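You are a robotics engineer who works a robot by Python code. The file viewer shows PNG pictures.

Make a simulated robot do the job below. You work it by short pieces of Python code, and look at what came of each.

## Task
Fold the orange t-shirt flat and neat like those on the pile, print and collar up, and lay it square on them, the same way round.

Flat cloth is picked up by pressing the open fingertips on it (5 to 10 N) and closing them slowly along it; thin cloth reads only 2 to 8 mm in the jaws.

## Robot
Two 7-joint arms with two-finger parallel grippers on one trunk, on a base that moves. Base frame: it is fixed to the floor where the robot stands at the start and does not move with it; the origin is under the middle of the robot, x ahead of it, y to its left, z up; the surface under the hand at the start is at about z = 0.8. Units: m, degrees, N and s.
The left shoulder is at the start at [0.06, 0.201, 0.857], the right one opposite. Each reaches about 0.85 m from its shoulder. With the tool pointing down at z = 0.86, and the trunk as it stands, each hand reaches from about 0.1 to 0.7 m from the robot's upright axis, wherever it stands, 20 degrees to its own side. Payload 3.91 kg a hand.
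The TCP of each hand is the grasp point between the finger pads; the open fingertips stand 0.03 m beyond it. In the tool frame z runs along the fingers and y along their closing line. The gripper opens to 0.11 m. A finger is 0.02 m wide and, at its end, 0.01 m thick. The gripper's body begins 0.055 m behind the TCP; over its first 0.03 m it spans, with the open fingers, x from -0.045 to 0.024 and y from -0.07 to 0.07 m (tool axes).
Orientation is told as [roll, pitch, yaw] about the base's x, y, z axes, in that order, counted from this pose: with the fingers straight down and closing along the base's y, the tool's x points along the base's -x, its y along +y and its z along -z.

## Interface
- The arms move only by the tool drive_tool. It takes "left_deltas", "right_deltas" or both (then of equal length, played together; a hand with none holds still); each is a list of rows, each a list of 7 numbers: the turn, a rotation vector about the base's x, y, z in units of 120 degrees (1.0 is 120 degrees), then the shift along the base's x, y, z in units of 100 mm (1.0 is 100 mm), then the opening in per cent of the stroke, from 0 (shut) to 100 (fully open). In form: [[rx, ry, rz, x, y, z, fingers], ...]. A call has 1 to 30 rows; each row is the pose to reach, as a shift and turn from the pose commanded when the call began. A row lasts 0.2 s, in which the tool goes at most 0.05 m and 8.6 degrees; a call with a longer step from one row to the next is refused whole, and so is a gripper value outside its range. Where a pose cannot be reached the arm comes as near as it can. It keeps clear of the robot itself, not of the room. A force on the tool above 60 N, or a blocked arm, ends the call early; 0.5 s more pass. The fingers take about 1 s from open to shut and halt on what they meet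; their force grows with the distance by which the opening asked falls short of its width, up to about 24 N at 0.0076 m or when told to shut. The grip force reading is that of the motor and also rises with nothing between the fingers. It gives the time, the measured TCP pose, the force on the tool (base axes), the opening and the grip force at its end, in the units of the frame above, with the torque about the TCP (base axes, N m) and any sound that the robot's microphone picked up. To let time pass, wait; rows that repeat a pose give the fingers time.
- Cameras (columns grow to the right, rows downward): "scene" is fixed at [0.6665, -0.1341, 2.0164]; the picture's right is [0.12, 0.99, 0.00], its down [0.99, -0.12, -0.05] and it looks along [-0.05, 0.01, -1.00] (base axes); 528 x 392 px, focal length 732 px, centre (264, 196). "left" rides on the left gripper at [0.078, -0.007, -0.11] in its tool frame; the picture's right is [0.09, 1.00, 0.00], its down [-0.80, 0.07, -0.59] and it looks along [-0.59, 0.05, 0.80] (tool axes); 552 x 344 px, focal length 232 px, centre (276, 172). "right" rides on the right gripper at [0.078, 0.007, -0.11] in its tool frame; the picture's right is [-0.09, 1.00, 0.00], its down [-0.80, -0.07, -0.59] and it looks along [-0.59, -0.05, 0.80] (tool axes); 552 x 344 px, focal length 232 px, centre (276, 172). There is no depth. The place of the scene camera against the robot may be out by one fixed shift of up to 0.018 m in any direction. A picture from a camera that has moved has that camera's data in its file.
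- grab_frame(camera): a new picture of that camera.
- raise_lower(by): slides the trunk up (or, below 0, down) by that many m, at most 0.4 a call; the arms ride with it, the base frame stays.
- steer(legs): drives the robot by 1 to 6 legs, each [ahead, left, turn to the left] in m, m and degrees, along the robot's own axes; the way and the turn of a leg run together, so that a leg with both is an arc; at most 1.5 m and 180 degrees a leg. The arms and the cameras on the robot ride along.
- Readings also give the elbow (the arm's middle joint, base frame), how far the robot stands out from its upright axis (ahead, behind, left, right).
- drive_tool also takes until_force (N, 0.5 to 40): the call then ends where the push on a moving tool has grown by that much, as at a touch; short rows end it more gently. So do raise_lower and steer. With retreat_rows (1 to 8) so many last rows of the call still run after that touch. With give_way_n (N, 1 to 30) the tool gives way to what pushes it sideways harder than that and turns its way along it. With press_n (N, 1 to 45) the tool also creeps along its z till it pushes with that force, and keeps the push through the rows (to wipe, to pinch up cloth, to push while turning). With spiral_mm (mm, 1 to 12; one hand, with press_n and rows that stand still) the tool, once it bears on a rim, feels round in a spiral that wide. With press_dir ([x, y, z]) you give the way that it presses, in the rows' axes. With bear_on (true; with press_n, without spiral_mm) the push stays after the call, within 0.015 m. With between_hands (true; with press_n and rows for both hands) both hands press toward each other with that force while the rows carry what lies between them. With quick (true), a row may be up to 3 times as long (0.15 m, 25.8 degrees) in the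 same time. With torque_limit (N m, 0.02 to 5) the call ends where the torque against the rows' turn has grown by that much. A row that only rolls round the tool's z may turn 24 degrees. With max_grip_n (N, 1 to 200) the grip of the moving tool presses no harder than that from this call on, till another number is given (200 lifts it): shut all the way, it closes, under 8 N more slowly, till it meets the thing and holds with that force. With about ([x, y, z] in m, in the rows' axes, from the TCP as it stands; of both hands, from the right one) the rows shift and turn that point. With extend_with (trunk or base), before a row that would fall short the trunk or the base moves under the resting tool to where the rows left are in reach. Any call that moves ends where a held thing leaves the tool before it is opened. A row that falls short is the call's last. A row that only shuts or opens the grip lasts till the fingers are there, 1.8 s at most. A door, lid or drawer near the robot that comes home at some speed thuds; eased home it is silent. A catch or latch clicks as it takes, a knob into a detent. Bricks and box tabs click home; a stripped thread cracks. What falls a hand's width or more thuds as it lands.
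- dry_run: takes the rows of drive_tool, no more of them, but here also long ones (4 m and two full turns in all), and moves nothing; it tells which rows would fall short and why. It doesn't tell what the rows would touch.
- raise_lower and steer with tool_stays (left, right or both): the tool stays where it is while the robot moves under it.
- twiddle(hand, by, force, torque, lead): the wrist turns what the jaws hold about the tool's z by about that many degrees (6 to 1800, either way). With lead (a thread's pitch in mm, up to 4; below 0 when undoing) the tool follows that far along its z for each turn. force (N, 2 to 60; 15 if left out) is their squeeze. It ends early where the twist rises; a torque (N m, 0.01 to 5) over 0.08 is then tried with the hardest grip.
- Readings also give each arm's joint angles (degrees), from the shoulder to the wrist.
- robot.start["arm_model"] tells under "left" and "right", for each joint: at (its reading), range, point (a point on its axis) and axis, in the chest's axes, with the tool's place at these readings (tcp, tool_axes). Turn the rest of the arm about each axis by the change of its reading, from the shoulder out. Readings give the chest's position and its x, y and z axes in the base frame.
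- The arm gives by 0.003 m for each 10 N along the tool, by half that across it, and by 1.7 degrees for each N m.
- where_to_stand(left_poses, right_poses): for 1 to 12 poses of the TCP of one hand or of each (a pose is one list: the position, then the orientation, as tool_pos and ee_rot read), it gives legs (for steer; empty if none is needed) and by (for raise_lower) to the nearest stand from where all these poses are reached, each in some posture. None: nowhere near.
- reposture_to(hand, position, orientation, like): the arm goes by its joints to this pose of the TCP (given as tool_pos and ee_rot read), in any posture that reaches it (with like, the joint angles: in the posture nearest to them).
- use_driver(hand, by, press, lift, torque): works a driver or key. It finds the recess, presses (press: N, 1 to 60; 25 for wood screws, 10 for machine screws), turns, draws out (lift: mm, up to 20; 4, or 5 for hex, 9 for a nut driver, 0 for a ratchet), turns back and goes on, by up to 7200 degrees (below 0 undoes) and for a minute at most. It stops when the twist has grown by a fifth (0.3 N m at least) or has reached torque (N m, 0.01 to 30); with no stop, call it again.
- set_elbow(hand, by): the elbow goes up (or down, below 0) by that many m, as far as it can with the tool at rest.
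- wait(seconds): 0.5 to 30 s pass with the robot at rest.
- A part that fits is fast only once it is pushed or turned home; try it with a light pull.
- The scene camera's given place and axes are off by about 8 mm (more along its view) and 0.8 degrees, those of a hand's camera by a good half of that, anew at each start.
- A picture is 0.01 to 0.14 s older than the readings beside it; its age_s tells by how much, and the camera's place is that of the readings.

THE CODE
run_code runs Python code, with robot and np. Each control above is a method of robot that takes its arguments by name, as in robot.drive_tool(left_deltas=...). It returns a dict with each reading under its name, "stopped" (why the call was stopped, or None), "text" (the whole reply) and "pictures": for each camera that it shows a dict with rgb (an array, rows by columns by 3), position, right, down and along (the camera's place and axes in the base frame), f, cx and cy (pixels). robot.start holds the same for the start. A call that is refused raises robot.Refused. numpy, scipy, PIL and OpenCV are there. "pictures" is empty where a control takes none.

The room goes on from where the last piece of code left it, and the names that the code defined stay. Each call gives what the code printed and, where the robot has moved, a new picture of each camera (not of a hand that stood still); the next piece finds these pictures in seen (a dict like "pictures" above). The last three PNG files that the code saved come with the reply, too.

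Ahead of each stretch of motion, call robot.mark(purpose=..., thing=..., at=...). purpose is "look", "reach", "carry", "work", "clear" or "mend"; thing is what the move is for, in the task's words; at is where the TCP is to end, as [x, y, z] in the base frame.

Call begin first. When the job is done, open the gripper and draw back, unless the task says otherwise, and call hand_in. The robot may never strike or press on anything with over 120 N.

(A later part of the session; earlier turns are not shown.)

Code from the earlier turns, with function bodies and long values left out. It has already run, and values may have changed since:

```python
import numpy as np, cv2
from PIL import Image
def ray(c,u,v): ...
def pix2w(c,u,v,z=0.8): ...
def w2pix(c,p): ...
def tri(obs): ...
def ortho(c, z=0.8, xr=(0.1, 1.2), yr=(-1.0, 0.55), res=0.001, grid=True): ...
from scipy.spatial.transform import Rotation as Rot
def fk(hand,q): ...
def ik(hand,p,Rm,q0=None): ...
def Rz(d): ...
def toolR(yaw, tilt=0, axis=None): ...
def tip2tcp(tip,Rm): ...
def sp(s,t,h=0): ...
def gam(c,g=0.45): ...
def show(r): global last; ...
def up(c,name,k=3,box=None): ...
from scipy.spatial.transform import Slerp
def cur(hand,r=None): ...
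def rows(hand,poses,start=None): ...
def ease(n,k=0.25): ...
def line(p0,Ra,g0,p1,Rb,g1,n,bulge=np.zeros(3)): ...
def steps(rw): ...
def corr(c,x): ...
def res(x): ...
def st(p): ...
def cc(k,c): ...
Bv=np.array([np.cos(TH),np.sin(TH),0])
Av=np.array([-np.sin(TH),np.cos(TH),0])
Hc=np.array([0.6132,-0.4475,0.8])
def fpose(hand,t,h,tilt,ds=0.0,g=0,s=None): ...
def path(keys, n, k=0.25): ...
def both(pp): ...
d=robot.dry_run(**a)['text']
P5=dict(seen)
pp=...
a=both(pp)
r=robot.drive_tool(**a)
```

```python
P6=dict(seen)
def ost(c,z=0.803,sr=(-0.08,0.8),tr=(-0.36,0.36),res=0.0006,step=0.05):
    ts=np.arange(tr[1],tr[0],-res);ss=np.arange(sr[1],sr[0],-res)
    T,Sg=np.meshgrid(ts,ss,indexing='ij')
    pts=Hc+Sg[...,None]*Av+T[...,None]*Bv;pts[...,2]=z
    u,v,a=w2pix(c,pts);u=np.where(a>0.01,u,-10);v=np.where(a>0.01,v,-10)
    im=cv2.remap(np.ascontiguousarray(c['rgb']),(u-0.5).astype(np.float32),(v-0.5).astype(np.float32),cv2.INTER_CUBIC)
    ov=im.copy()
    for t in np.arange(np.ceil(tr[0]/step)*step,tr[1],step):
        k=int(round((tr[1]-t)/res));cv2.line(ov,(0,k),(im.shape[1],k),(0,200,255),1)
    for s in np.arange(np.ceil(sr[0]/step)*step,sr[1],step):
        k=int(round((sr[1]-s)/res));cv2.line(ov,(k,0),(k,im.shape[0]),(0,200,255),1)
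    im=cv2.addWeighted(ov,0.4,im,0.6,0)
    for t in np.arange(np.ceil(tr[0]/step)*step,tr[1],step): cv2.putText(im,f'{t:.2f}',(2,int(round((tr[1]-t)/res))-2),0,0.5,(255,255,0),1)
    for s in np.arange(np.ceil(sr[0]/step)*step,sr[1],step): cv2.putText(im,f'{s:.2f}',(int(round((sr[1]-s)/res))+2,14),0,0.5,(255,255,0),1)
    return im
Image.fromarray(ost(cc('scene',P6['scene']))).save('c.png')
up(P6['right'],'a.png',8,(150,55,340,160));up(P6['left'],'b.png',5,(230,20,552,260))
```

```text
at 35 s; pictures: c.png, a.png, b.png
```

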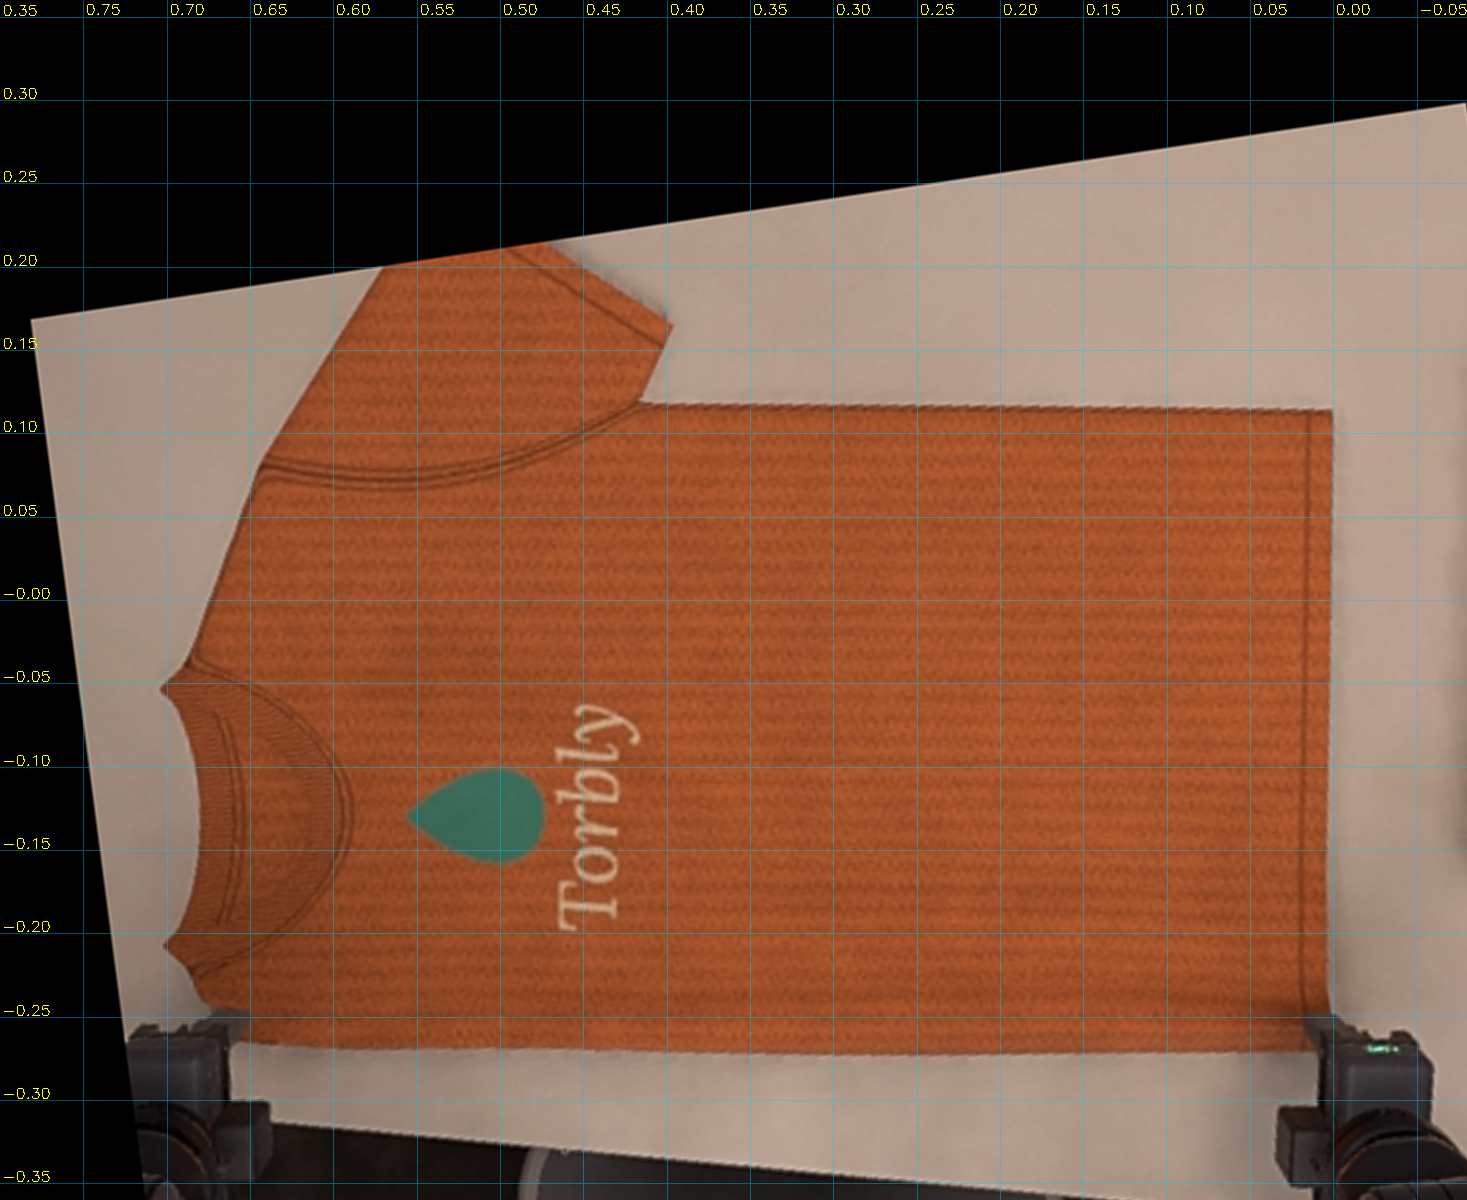

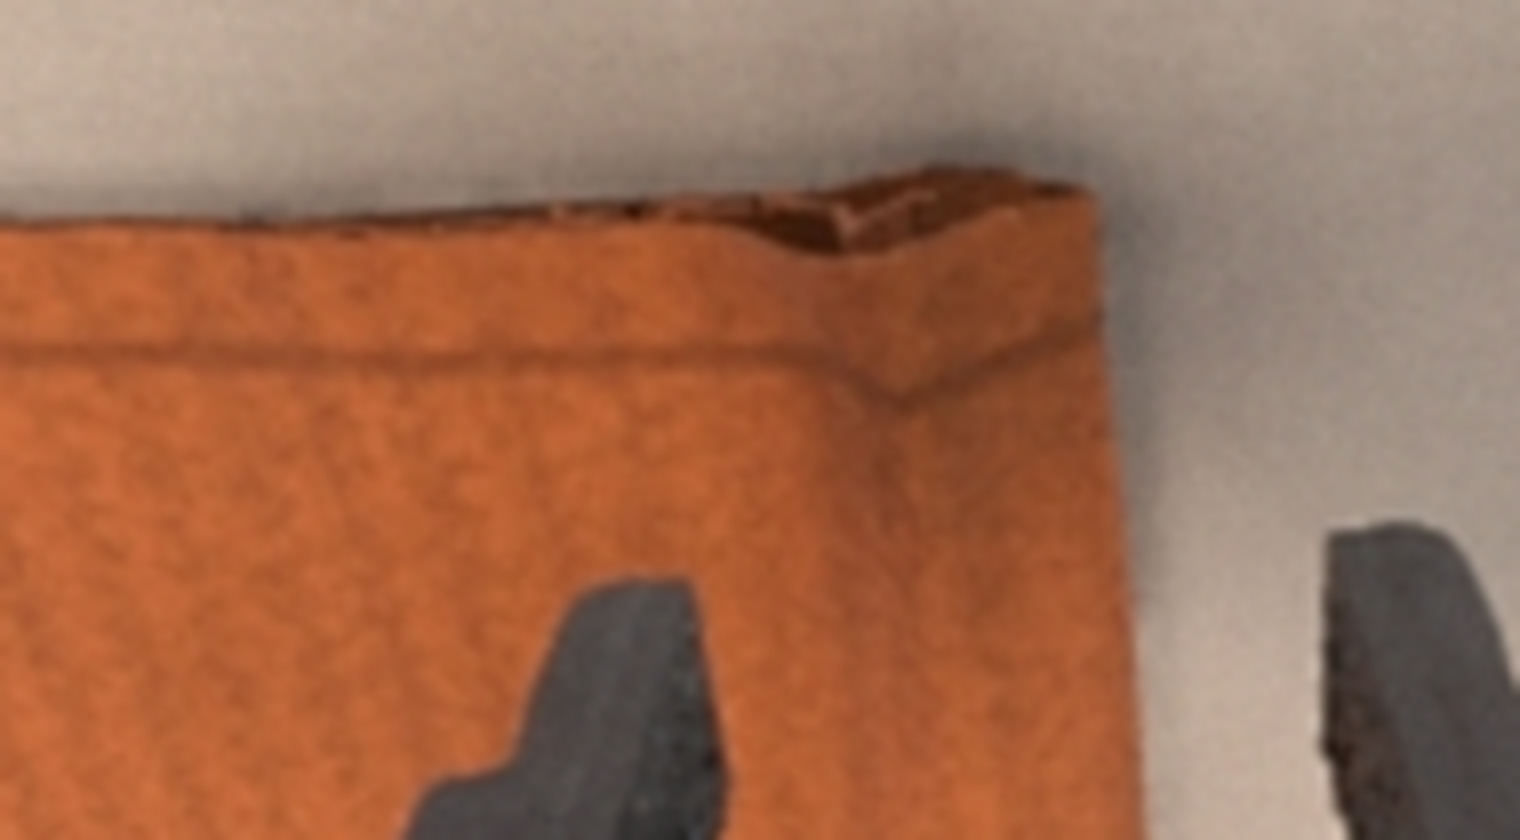

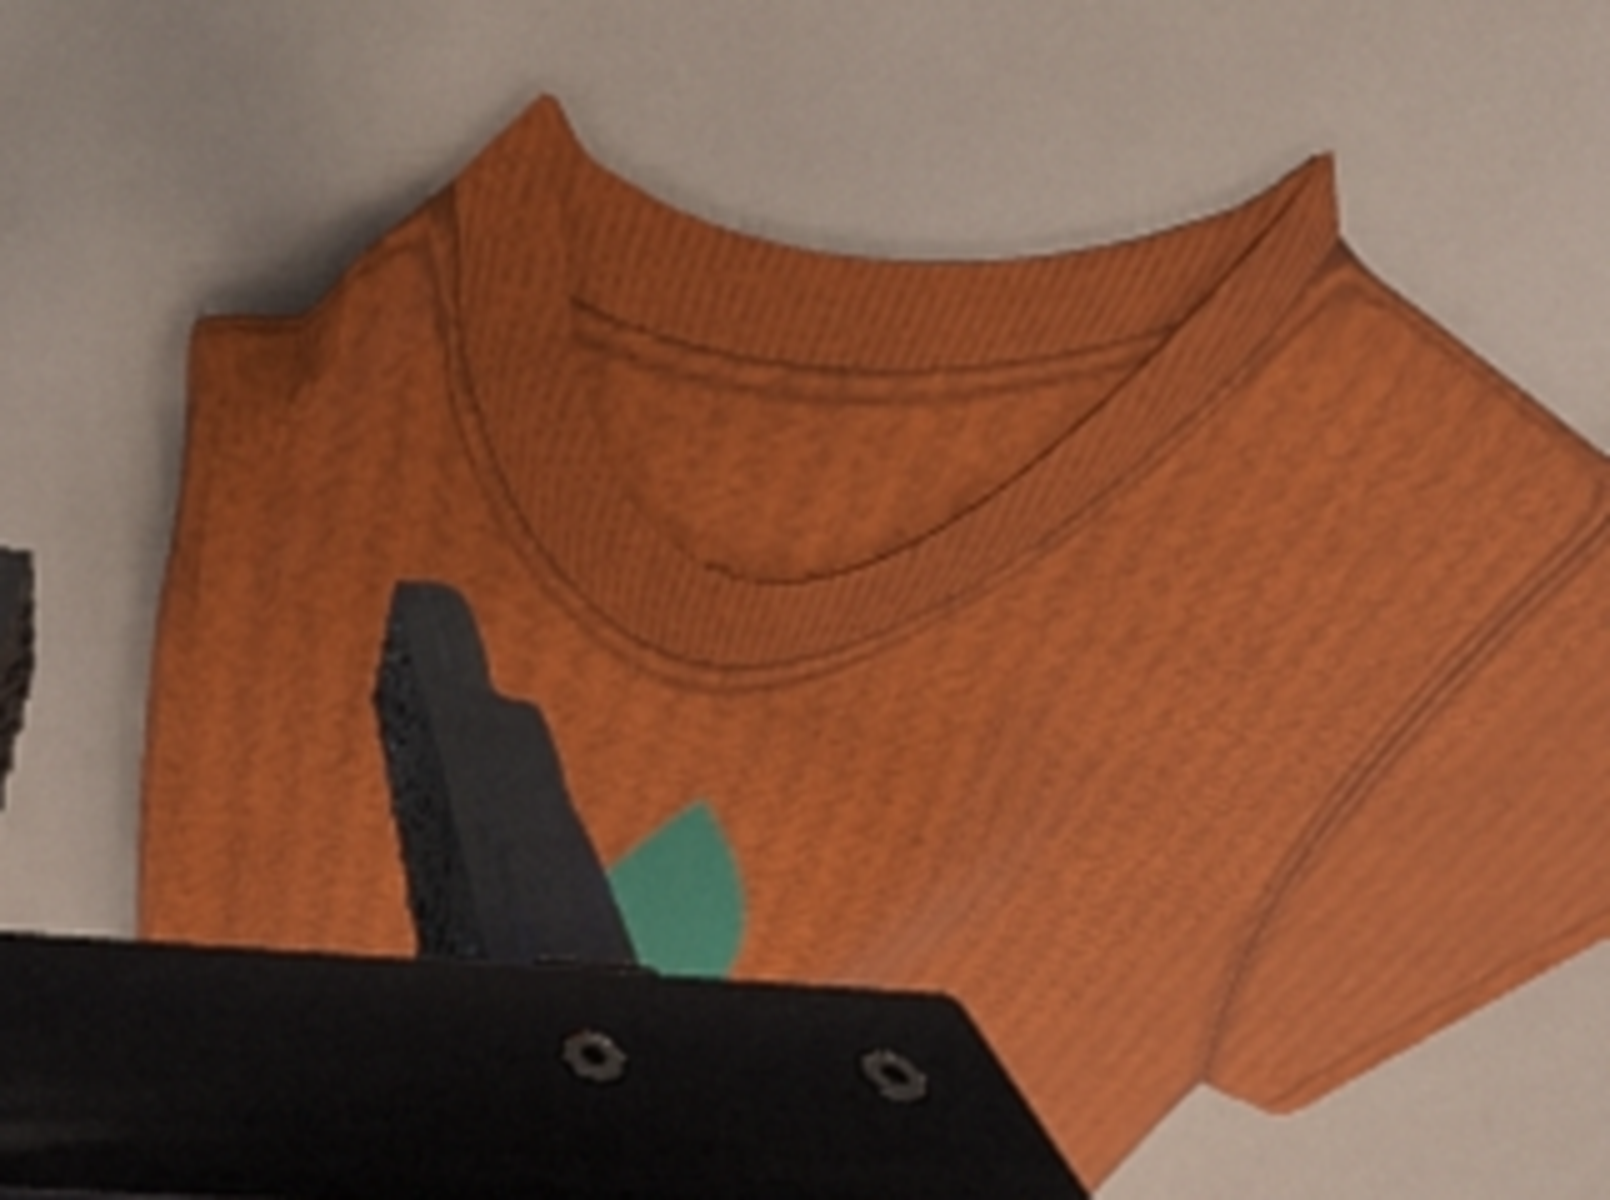

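```python
def seg(hand,t,n,g1,h=0.005,bulge=0.035):
    p,Rm,_=fpose(hand,t,h,0)
    return rows(hand,line(*cur(hand),45,p,Rm,g1,n,[0,0,bulge]))
SL,SR=0.641,0.027
la=seg('left',0.006,12,45);ra=seg('right',0.003,12,45)
# keep the hands above the cloth until they are over the spot
def lifted(hand,t):
    p0,Ra=cur(hand);p1,Rb,_=fpose(hand,t,0.006,0);sl=Slerp([0,1],Rot.from_matrix([Ra,Rb]))
    out=[];n=13;eh=np.r_[ease(11),1,1];ez=np.r_[np.zeros(6),ease(7,0.4)]
    for i in range(n):
        p=p0+(p1-p0)*eh[i];p[2]=p0[2]+(p1[2]-p0[2])*ez[i];out.append((p,sl(min(1,eh[i])).as_matrix(),45))
    return rows(hand,out)
la=lifted('left',0.006);ra=lifted('right',0.003);print(steps(la),robot.dry_run(left_deltas=la,right_deltas=ra)['text'])
robot.mark(purpose='reach',thing='orange t-shirt, far side at shoulder and hem',at=list(map(float,sp(SL,0.006,0.032))))
r=robot.drive_tool(left_deltas=la,right_deltas=ra);show(r)
hold=[[0,0,0,0,0,0,45]]*6
r=robot.drive_tool(left_deltas=hold,right_deltas=hold,press_n=7);show(r)
if min(r['left_contact_force'][2],r['right_contact_force'][2])>4.5:
    gs=[41.5,38,34.5,31,27.5,24,20.5,17,13.5,10,0,0,0]
    sh=np.r_[0.0005,np.linspace(0.0018,0.0205,11),0.021]
    cl=[[0,0,0,*map(float,-Bv*x*10),g] for x,g in zip(sh,gs)]
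    r=robot.drive_tool(left_deltas=cl,right_deltas=cl,press_n=7);show(r)
```

```text
(np.float64(0.0341), np.float64(0.92)) every row is in reach
stopped: None t 38.3
left [0.7948, 0.168, 0.8351] [0.1, 0.2, -105.7] F [0.1, -0.1, 0.2] w 0.0485 g 0.0 q [9.8, 58.7, 1.6, 50.7, -22.9, 68.6, -91.0]
right [0.6241, -0.4222, 0.8354] [0.0, 0.1, 74.3] F [-0.2, 0.0, 0.0] w 0.0485 g 0.0 q [9.7, 57.9, 3.9, 53.2, -25.2, 68.1, -88.4]
base [0.0967, 0.0385, -15.7] chest [0.0975, 0.0386, 1.006]
stopped: None t 39.7
left [0.7949, 0.168, 0.8332] [0.1, 0.1, -105.8] F [-0.6, -0.8, 7.7] w 0.0485 g 0.0 q [9.9, 59.2, 1.6, 50.3, -22.9, 68.6, -91.1]
right [0.6242, -0.4226, 0.8322] [-0.1, 0.1, 74.3] F [-1.1, 0.9, 7.7] w 0.0485 g 0.2 q [9.8, 58.5, 3.9, 52.8, -25.2, 67.8, -88.5]
base [0.0967, 0.0385, -15.7] chest [0.0963, 0.0389, 1.0061]
stopped: None t 43.3
left [0.7751, 0.1731, 0.8333] [0.5, 0.0, -106.1] F [1.7, -1.2, 6.8] w 0.0043 g 6.1 q [10.3, 54.9, 1.5, 58.6, -23.2, 64.4, -90.2]
right [0.6052, -0.4169, 0.8323] [-0.1, 0.2, 74.3] F [1.4, 0.2, 6.8] w 0.0046 g 24.3 q [10.1, 54.7, 3.5, 60.3, -25.5, 64.3, -87.1]
base [0.0968, 0.0385, -15.7] chest [0.0968, 0.0388, 1.0061]
at 43 s; pictures: scene, right, left
```

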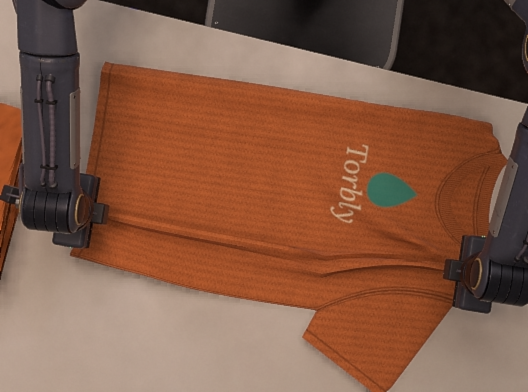

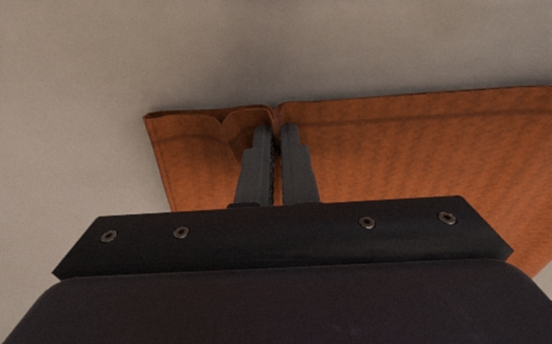

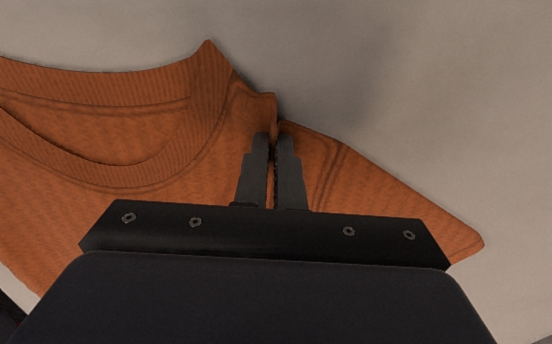

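```python
P7=dict(seen)
up(P7['right'],'a.png',8,(140,80,330,200));up(P7['left'],'b.png',8,(190,60,360,190));Image.fromarray(ost(cc('scene',P7['scene']))).save('c.png')
```

```text
at 43 s; pictures: a.png, b.png, c.png
```

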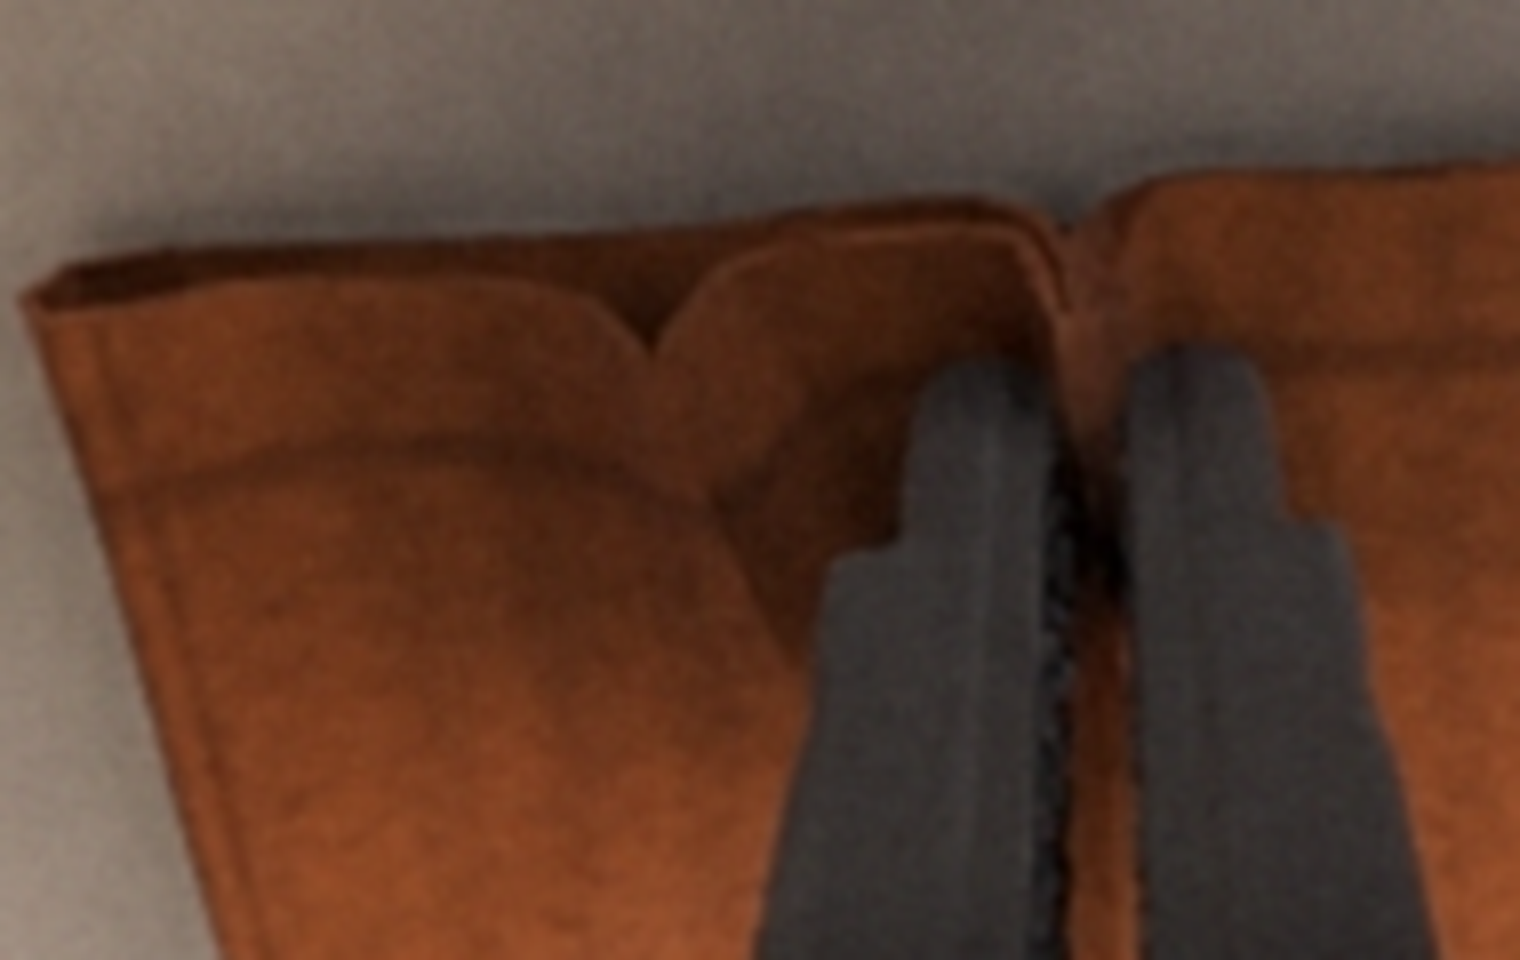

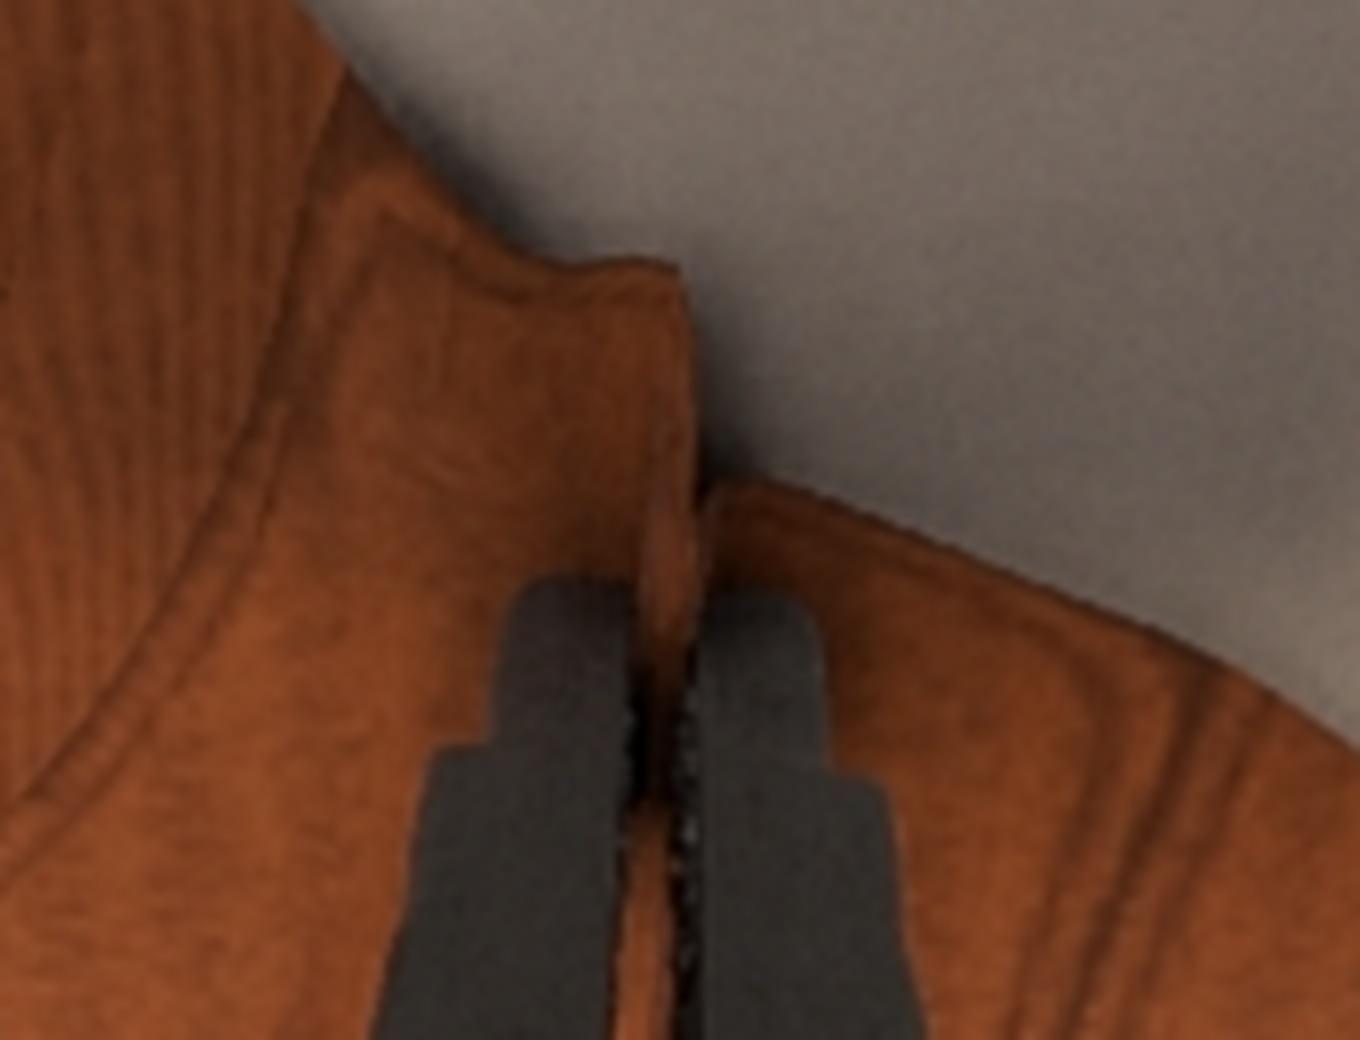

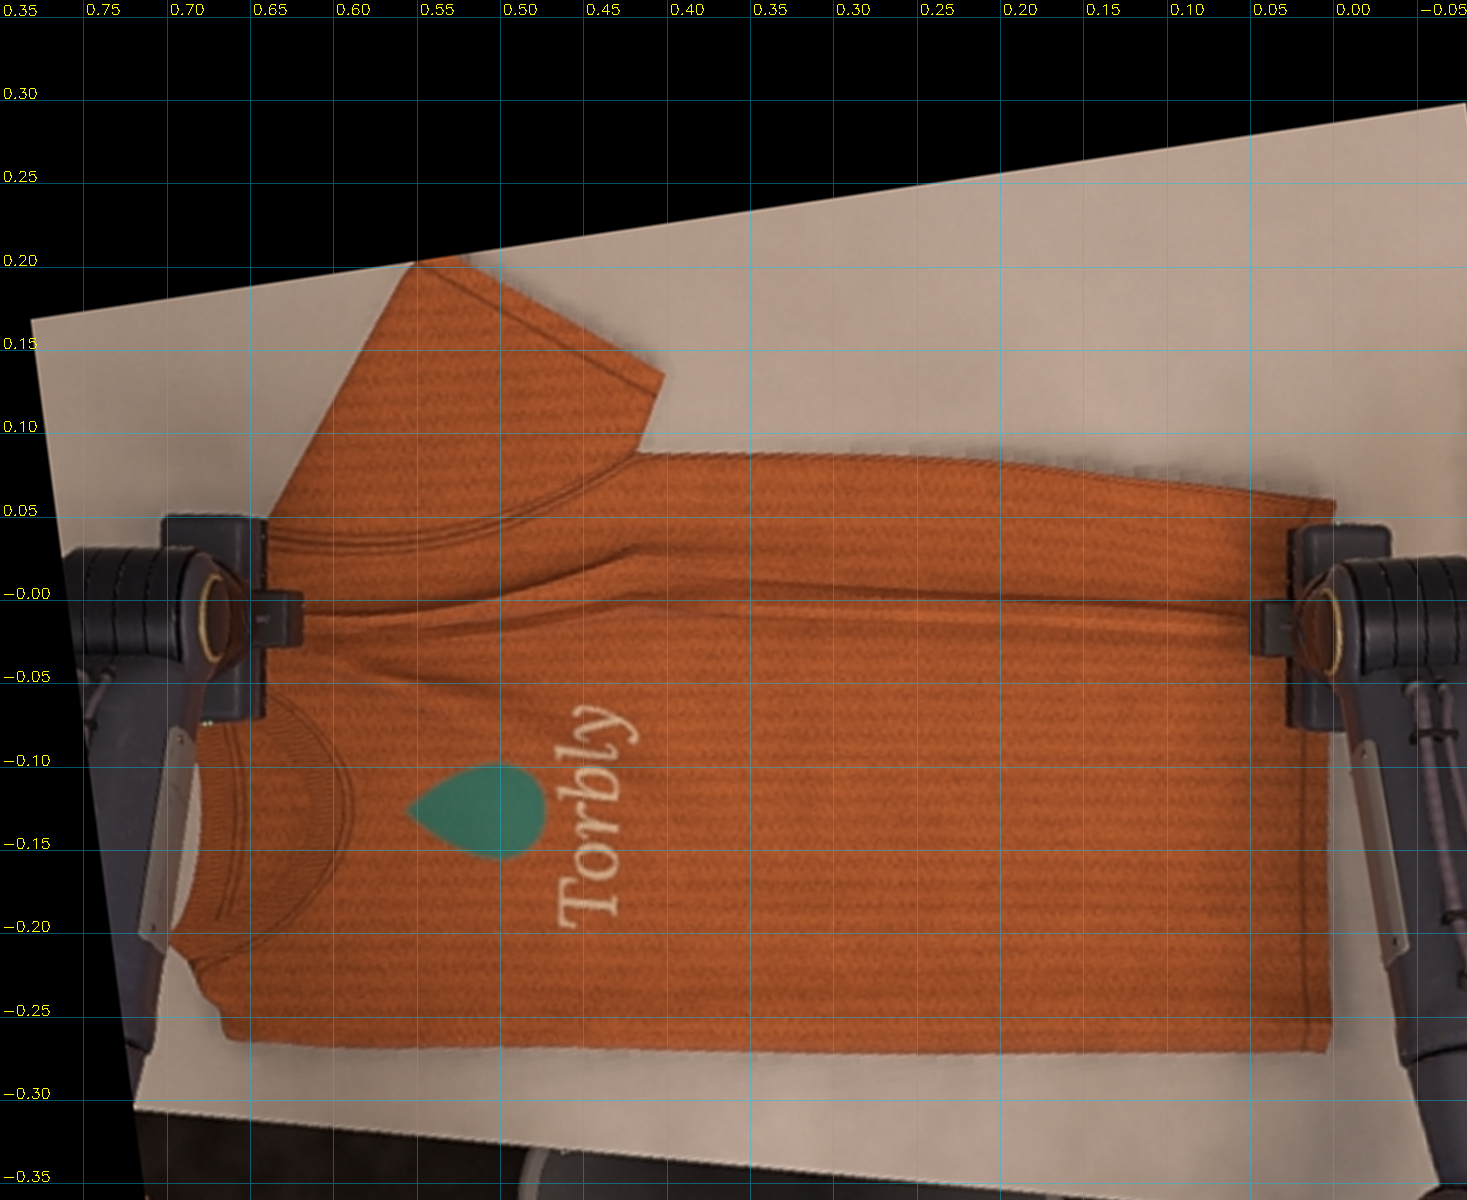

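```python
print(st(last['left_tool_pos']),st(last['right_tool_pos']))
def both(pp,dt=0.0015): return dict(left_deltas=rows('left',[fpose('left',p[0]+dt,*p[1:]) for p in pp]),right_deltas=rows('right',[fpose('right',p[0]-dt,*p[1:]) for p in pp]))
pp=path([(-0.016,0.002,0,0,0),(-0.022,0.025,0,0.0015,0),(-0.075,0.09,-2,0.003,0),(-0.16,0.175,-5,0.003,0),(-0.242,0.245,-7,0.003,0)],19,0.22)
a=both(pp);print(steps(a['left_deltas']));d=robot.dry_run(**a)['text'];print(d)
if 'every row' in d:
    robot.mark(purpose='work',thing='orange t-shirt: fold the far side under',at=list(map(float,fpose('left',*pp[-1])[0])))
    r=robot.drive_tool(**a);show(r)
```

```text
(0.6412, -0.0132) (0.0273, -0.016)
(np.float64(0.0227), np.float64(0.69))
every row is in reach
stopped: None t 51.1
left [0.5599, 0.2372, 1.0712] [-7.3, 0.3, -105.7] F [-0.1, -1.3, -0.5] w 0.0041 g 5.9 q [5.1, 8.5, 3.2, 89.4, -20.9, 89.2, -89.0]
right [0.3873, -0.3591, 1.0712] [7.1, -0.2, 74.1] F [0.3, 1.0, -0.5] w 0.0043 g 24.5 q [6.3, 7.6, 6.2, 91.0, -20.5, 88.9, -87.0]
base [0.0968, 0.0385, -15.7] chest [0.096, 0.0391, 1.006]
at 51 s; pictures: scene, right, left
```

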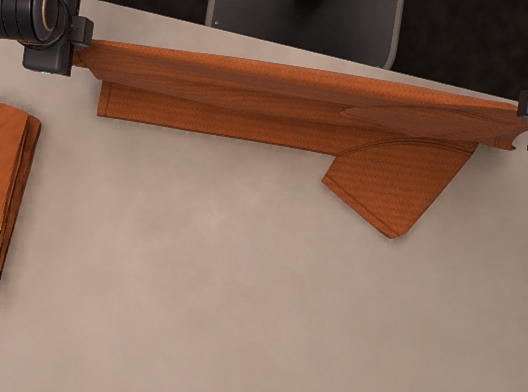

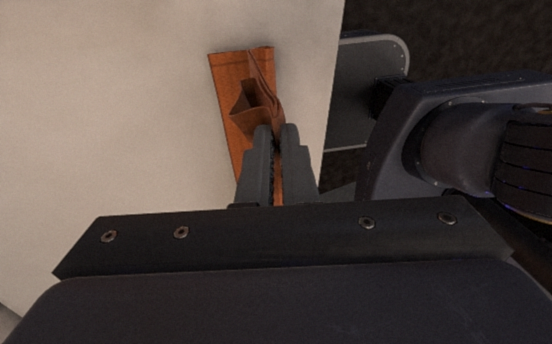

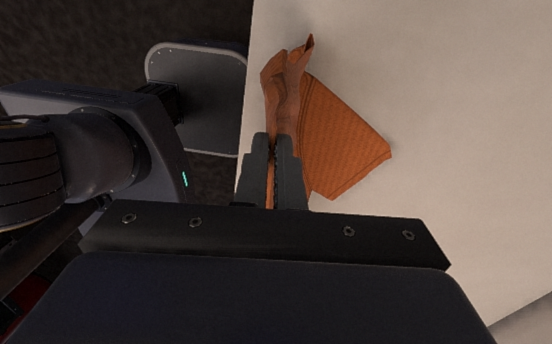

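```python
P8=dict(seen)
up(P8['right'],'a.png',8,(190,35,340,170));up(P8['left'],'b.png',6,(220,25,410,210));Image.fromarray(ost(cc('scene',P8['scene']),tr=(-0.36,0.1))).save('c.png')
```

```text
at 51 s; pictures: a.png, b.png, c.png
```

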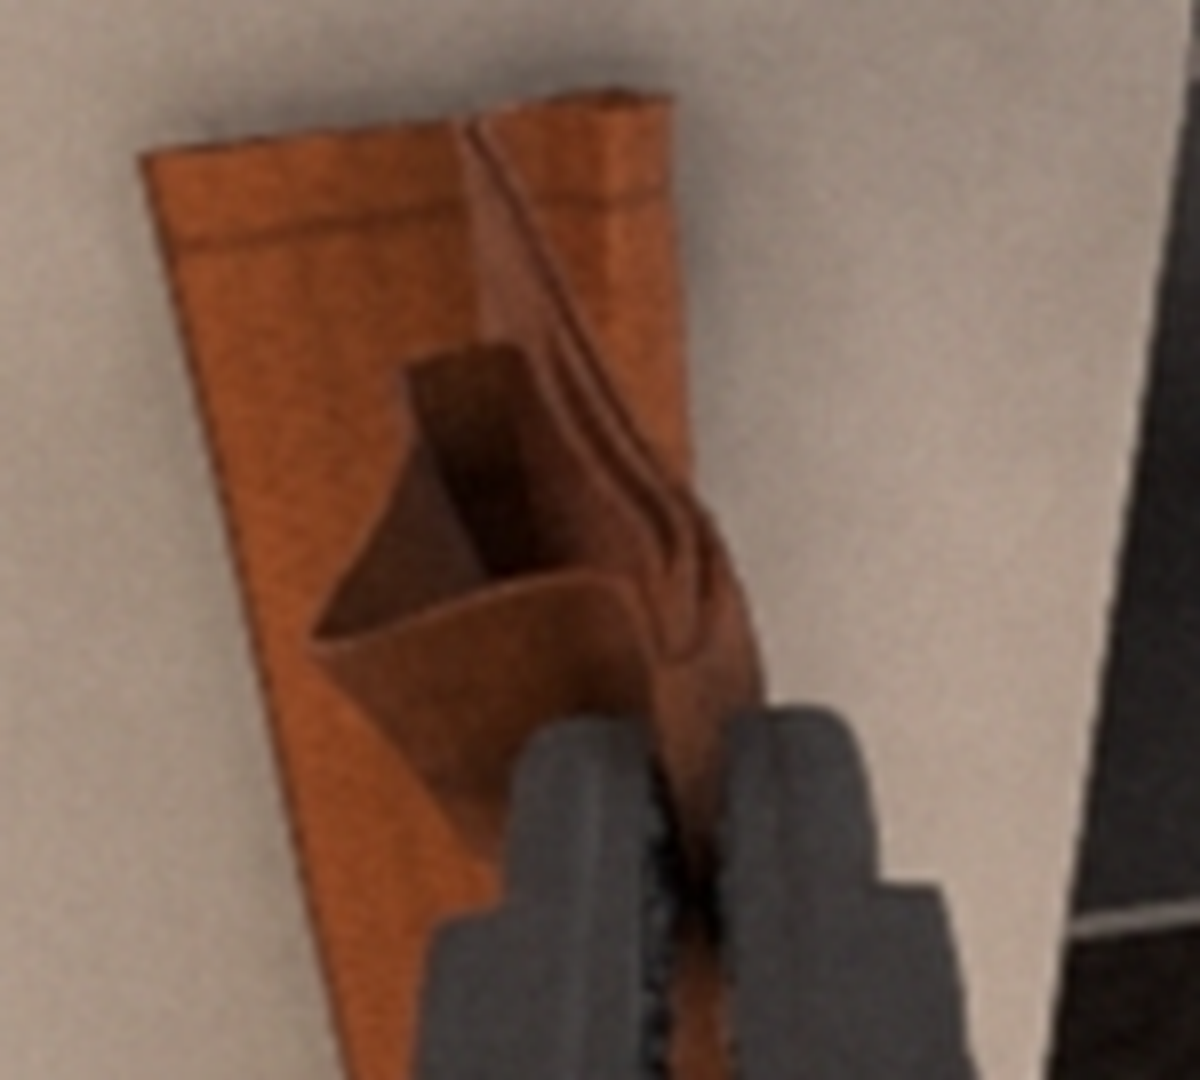

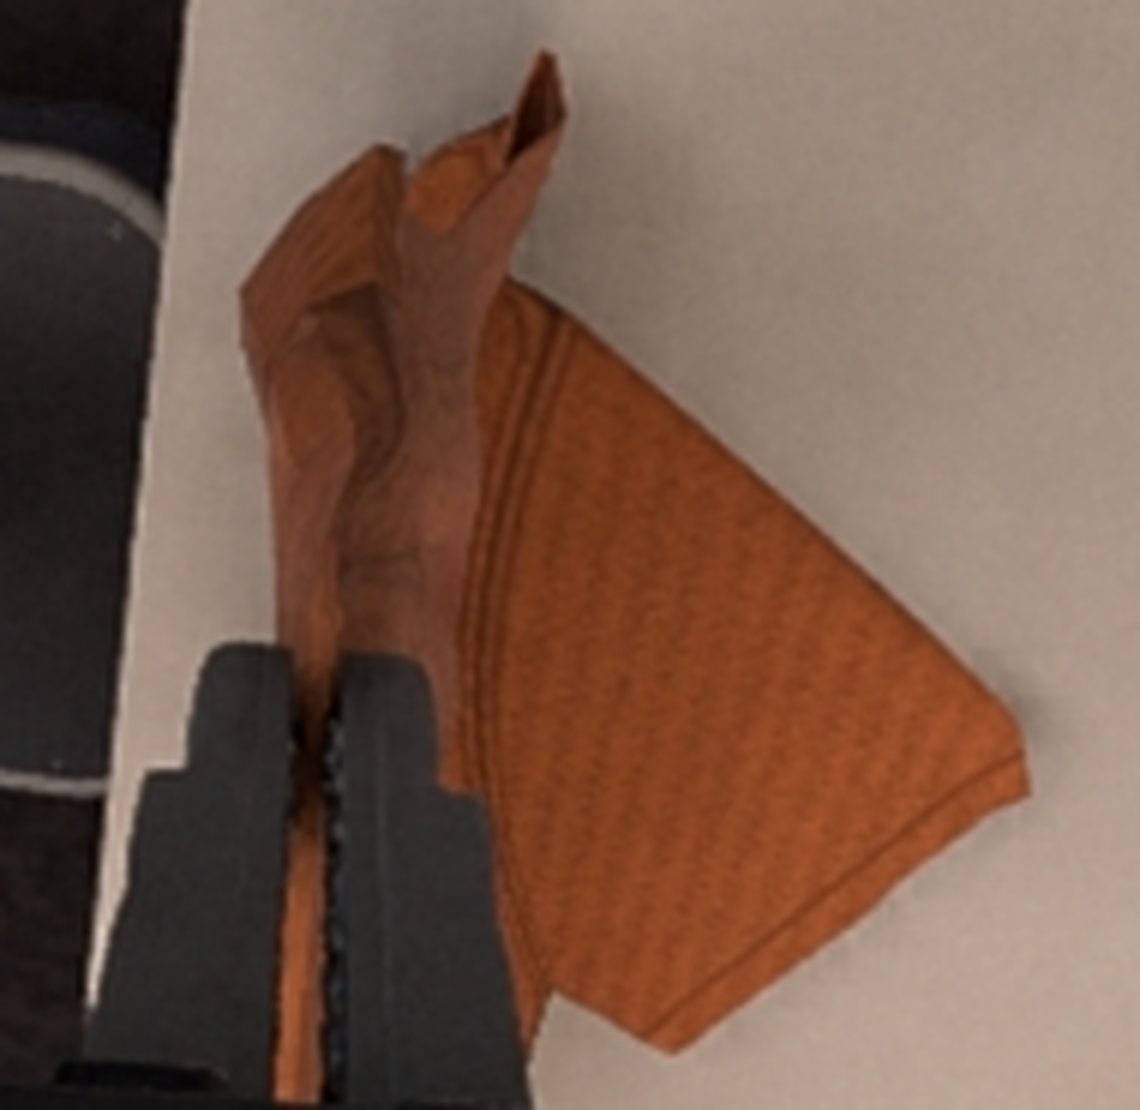

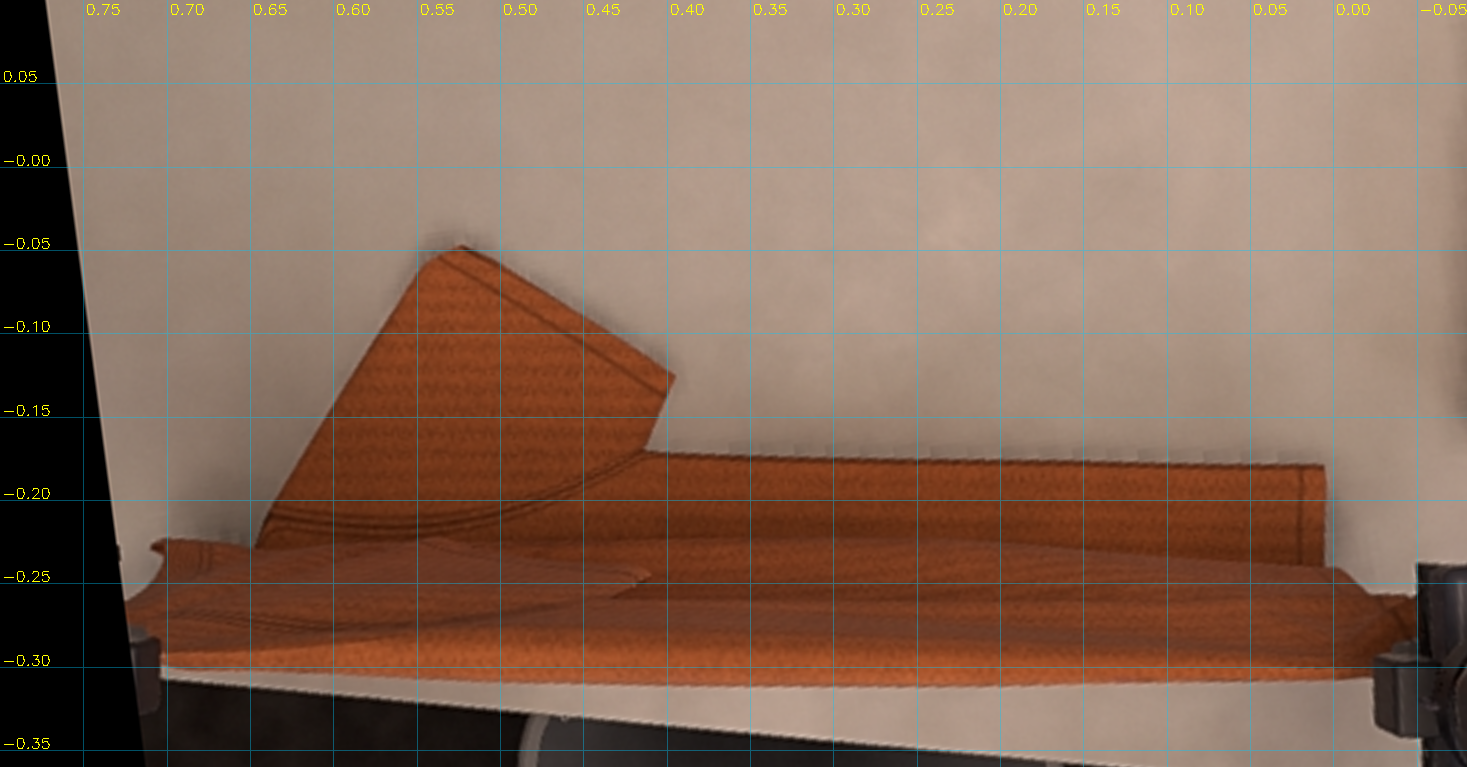

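```python
pp=path([(-0.242,0.245,-7,0.003,0),(-0.21,0.231,-8,0.003,0),(-0.175,0.198,-9,0.003,0),(-0.10,0.12,-11,0.003,0),(-0.043,0.055,-13,0.003,0),(-0.014,0.014,-14,0.003,0)],19,0.2)
a=both(pp);print(steps(a['left_deltas']));d=robot.dry_run(**a)['text'];print(d)
if 'every row' in d:
    robot.mark(purpose='work',thing='orange t-shirt: fold the far side under',at=list(map(float,fpose('left',*pp[-1])[0])))
    r=robot.drive_tool(**a);show(r)
```

```text
(np.float64(0.0214), np.float64(0.5))
every row is in reach
stopped: None t 56.5
left [0.7839, 0.1742, 0.8433] [-13.8, -0.2, -105.6] F [-0.1, -0.7, 0.7] w 0.0041 g 6.0 q [9.2, 67.7, 1.2, 32.0, -22.3, 91.6, -94.5]
right [0.6123, -0.4217, 0.8432] [14.2, 0.2, 74.2] F [0.2, 0.6, 0.7] w 0.0043 g 24.3 q [8.7, 66.7, 3.4, 35.1, -24.4, 90.7, -92.1]
base [0.0967, 0.0385, -15.7] chest [0.0975, 0.0386, 1.0061]
at 57 s; pictures: scene, right, left
```

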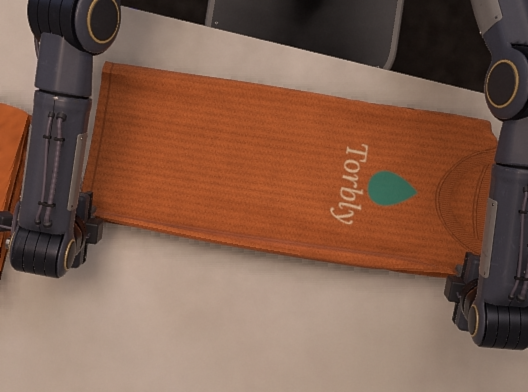

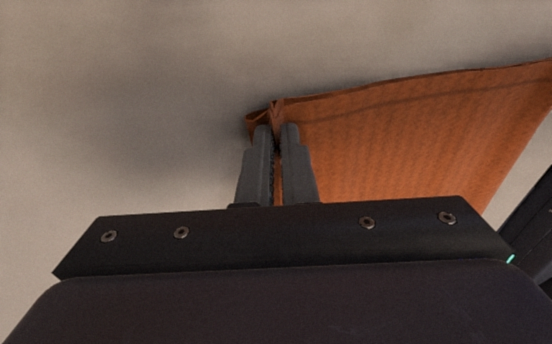

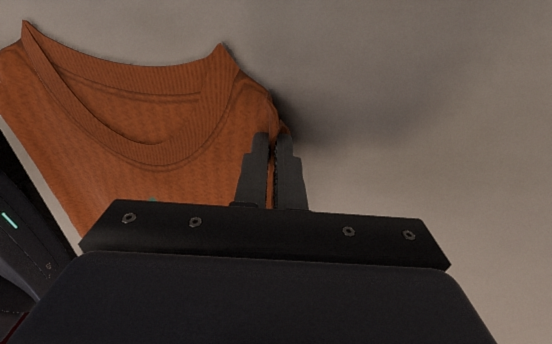

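```python
P9=dict(seen)
up(P9['right'],'a.png',8,(220,60,410,180));up(P9['left'],'b.png',8,(170,35,340,180));Image.fromarray(ost(cc('scene',P9['scene']),z=0.81,tr=(-0.36,0.1))).save('c.png')
```

```text
at 57 s; pictures: a.png, b.png, c.png
```

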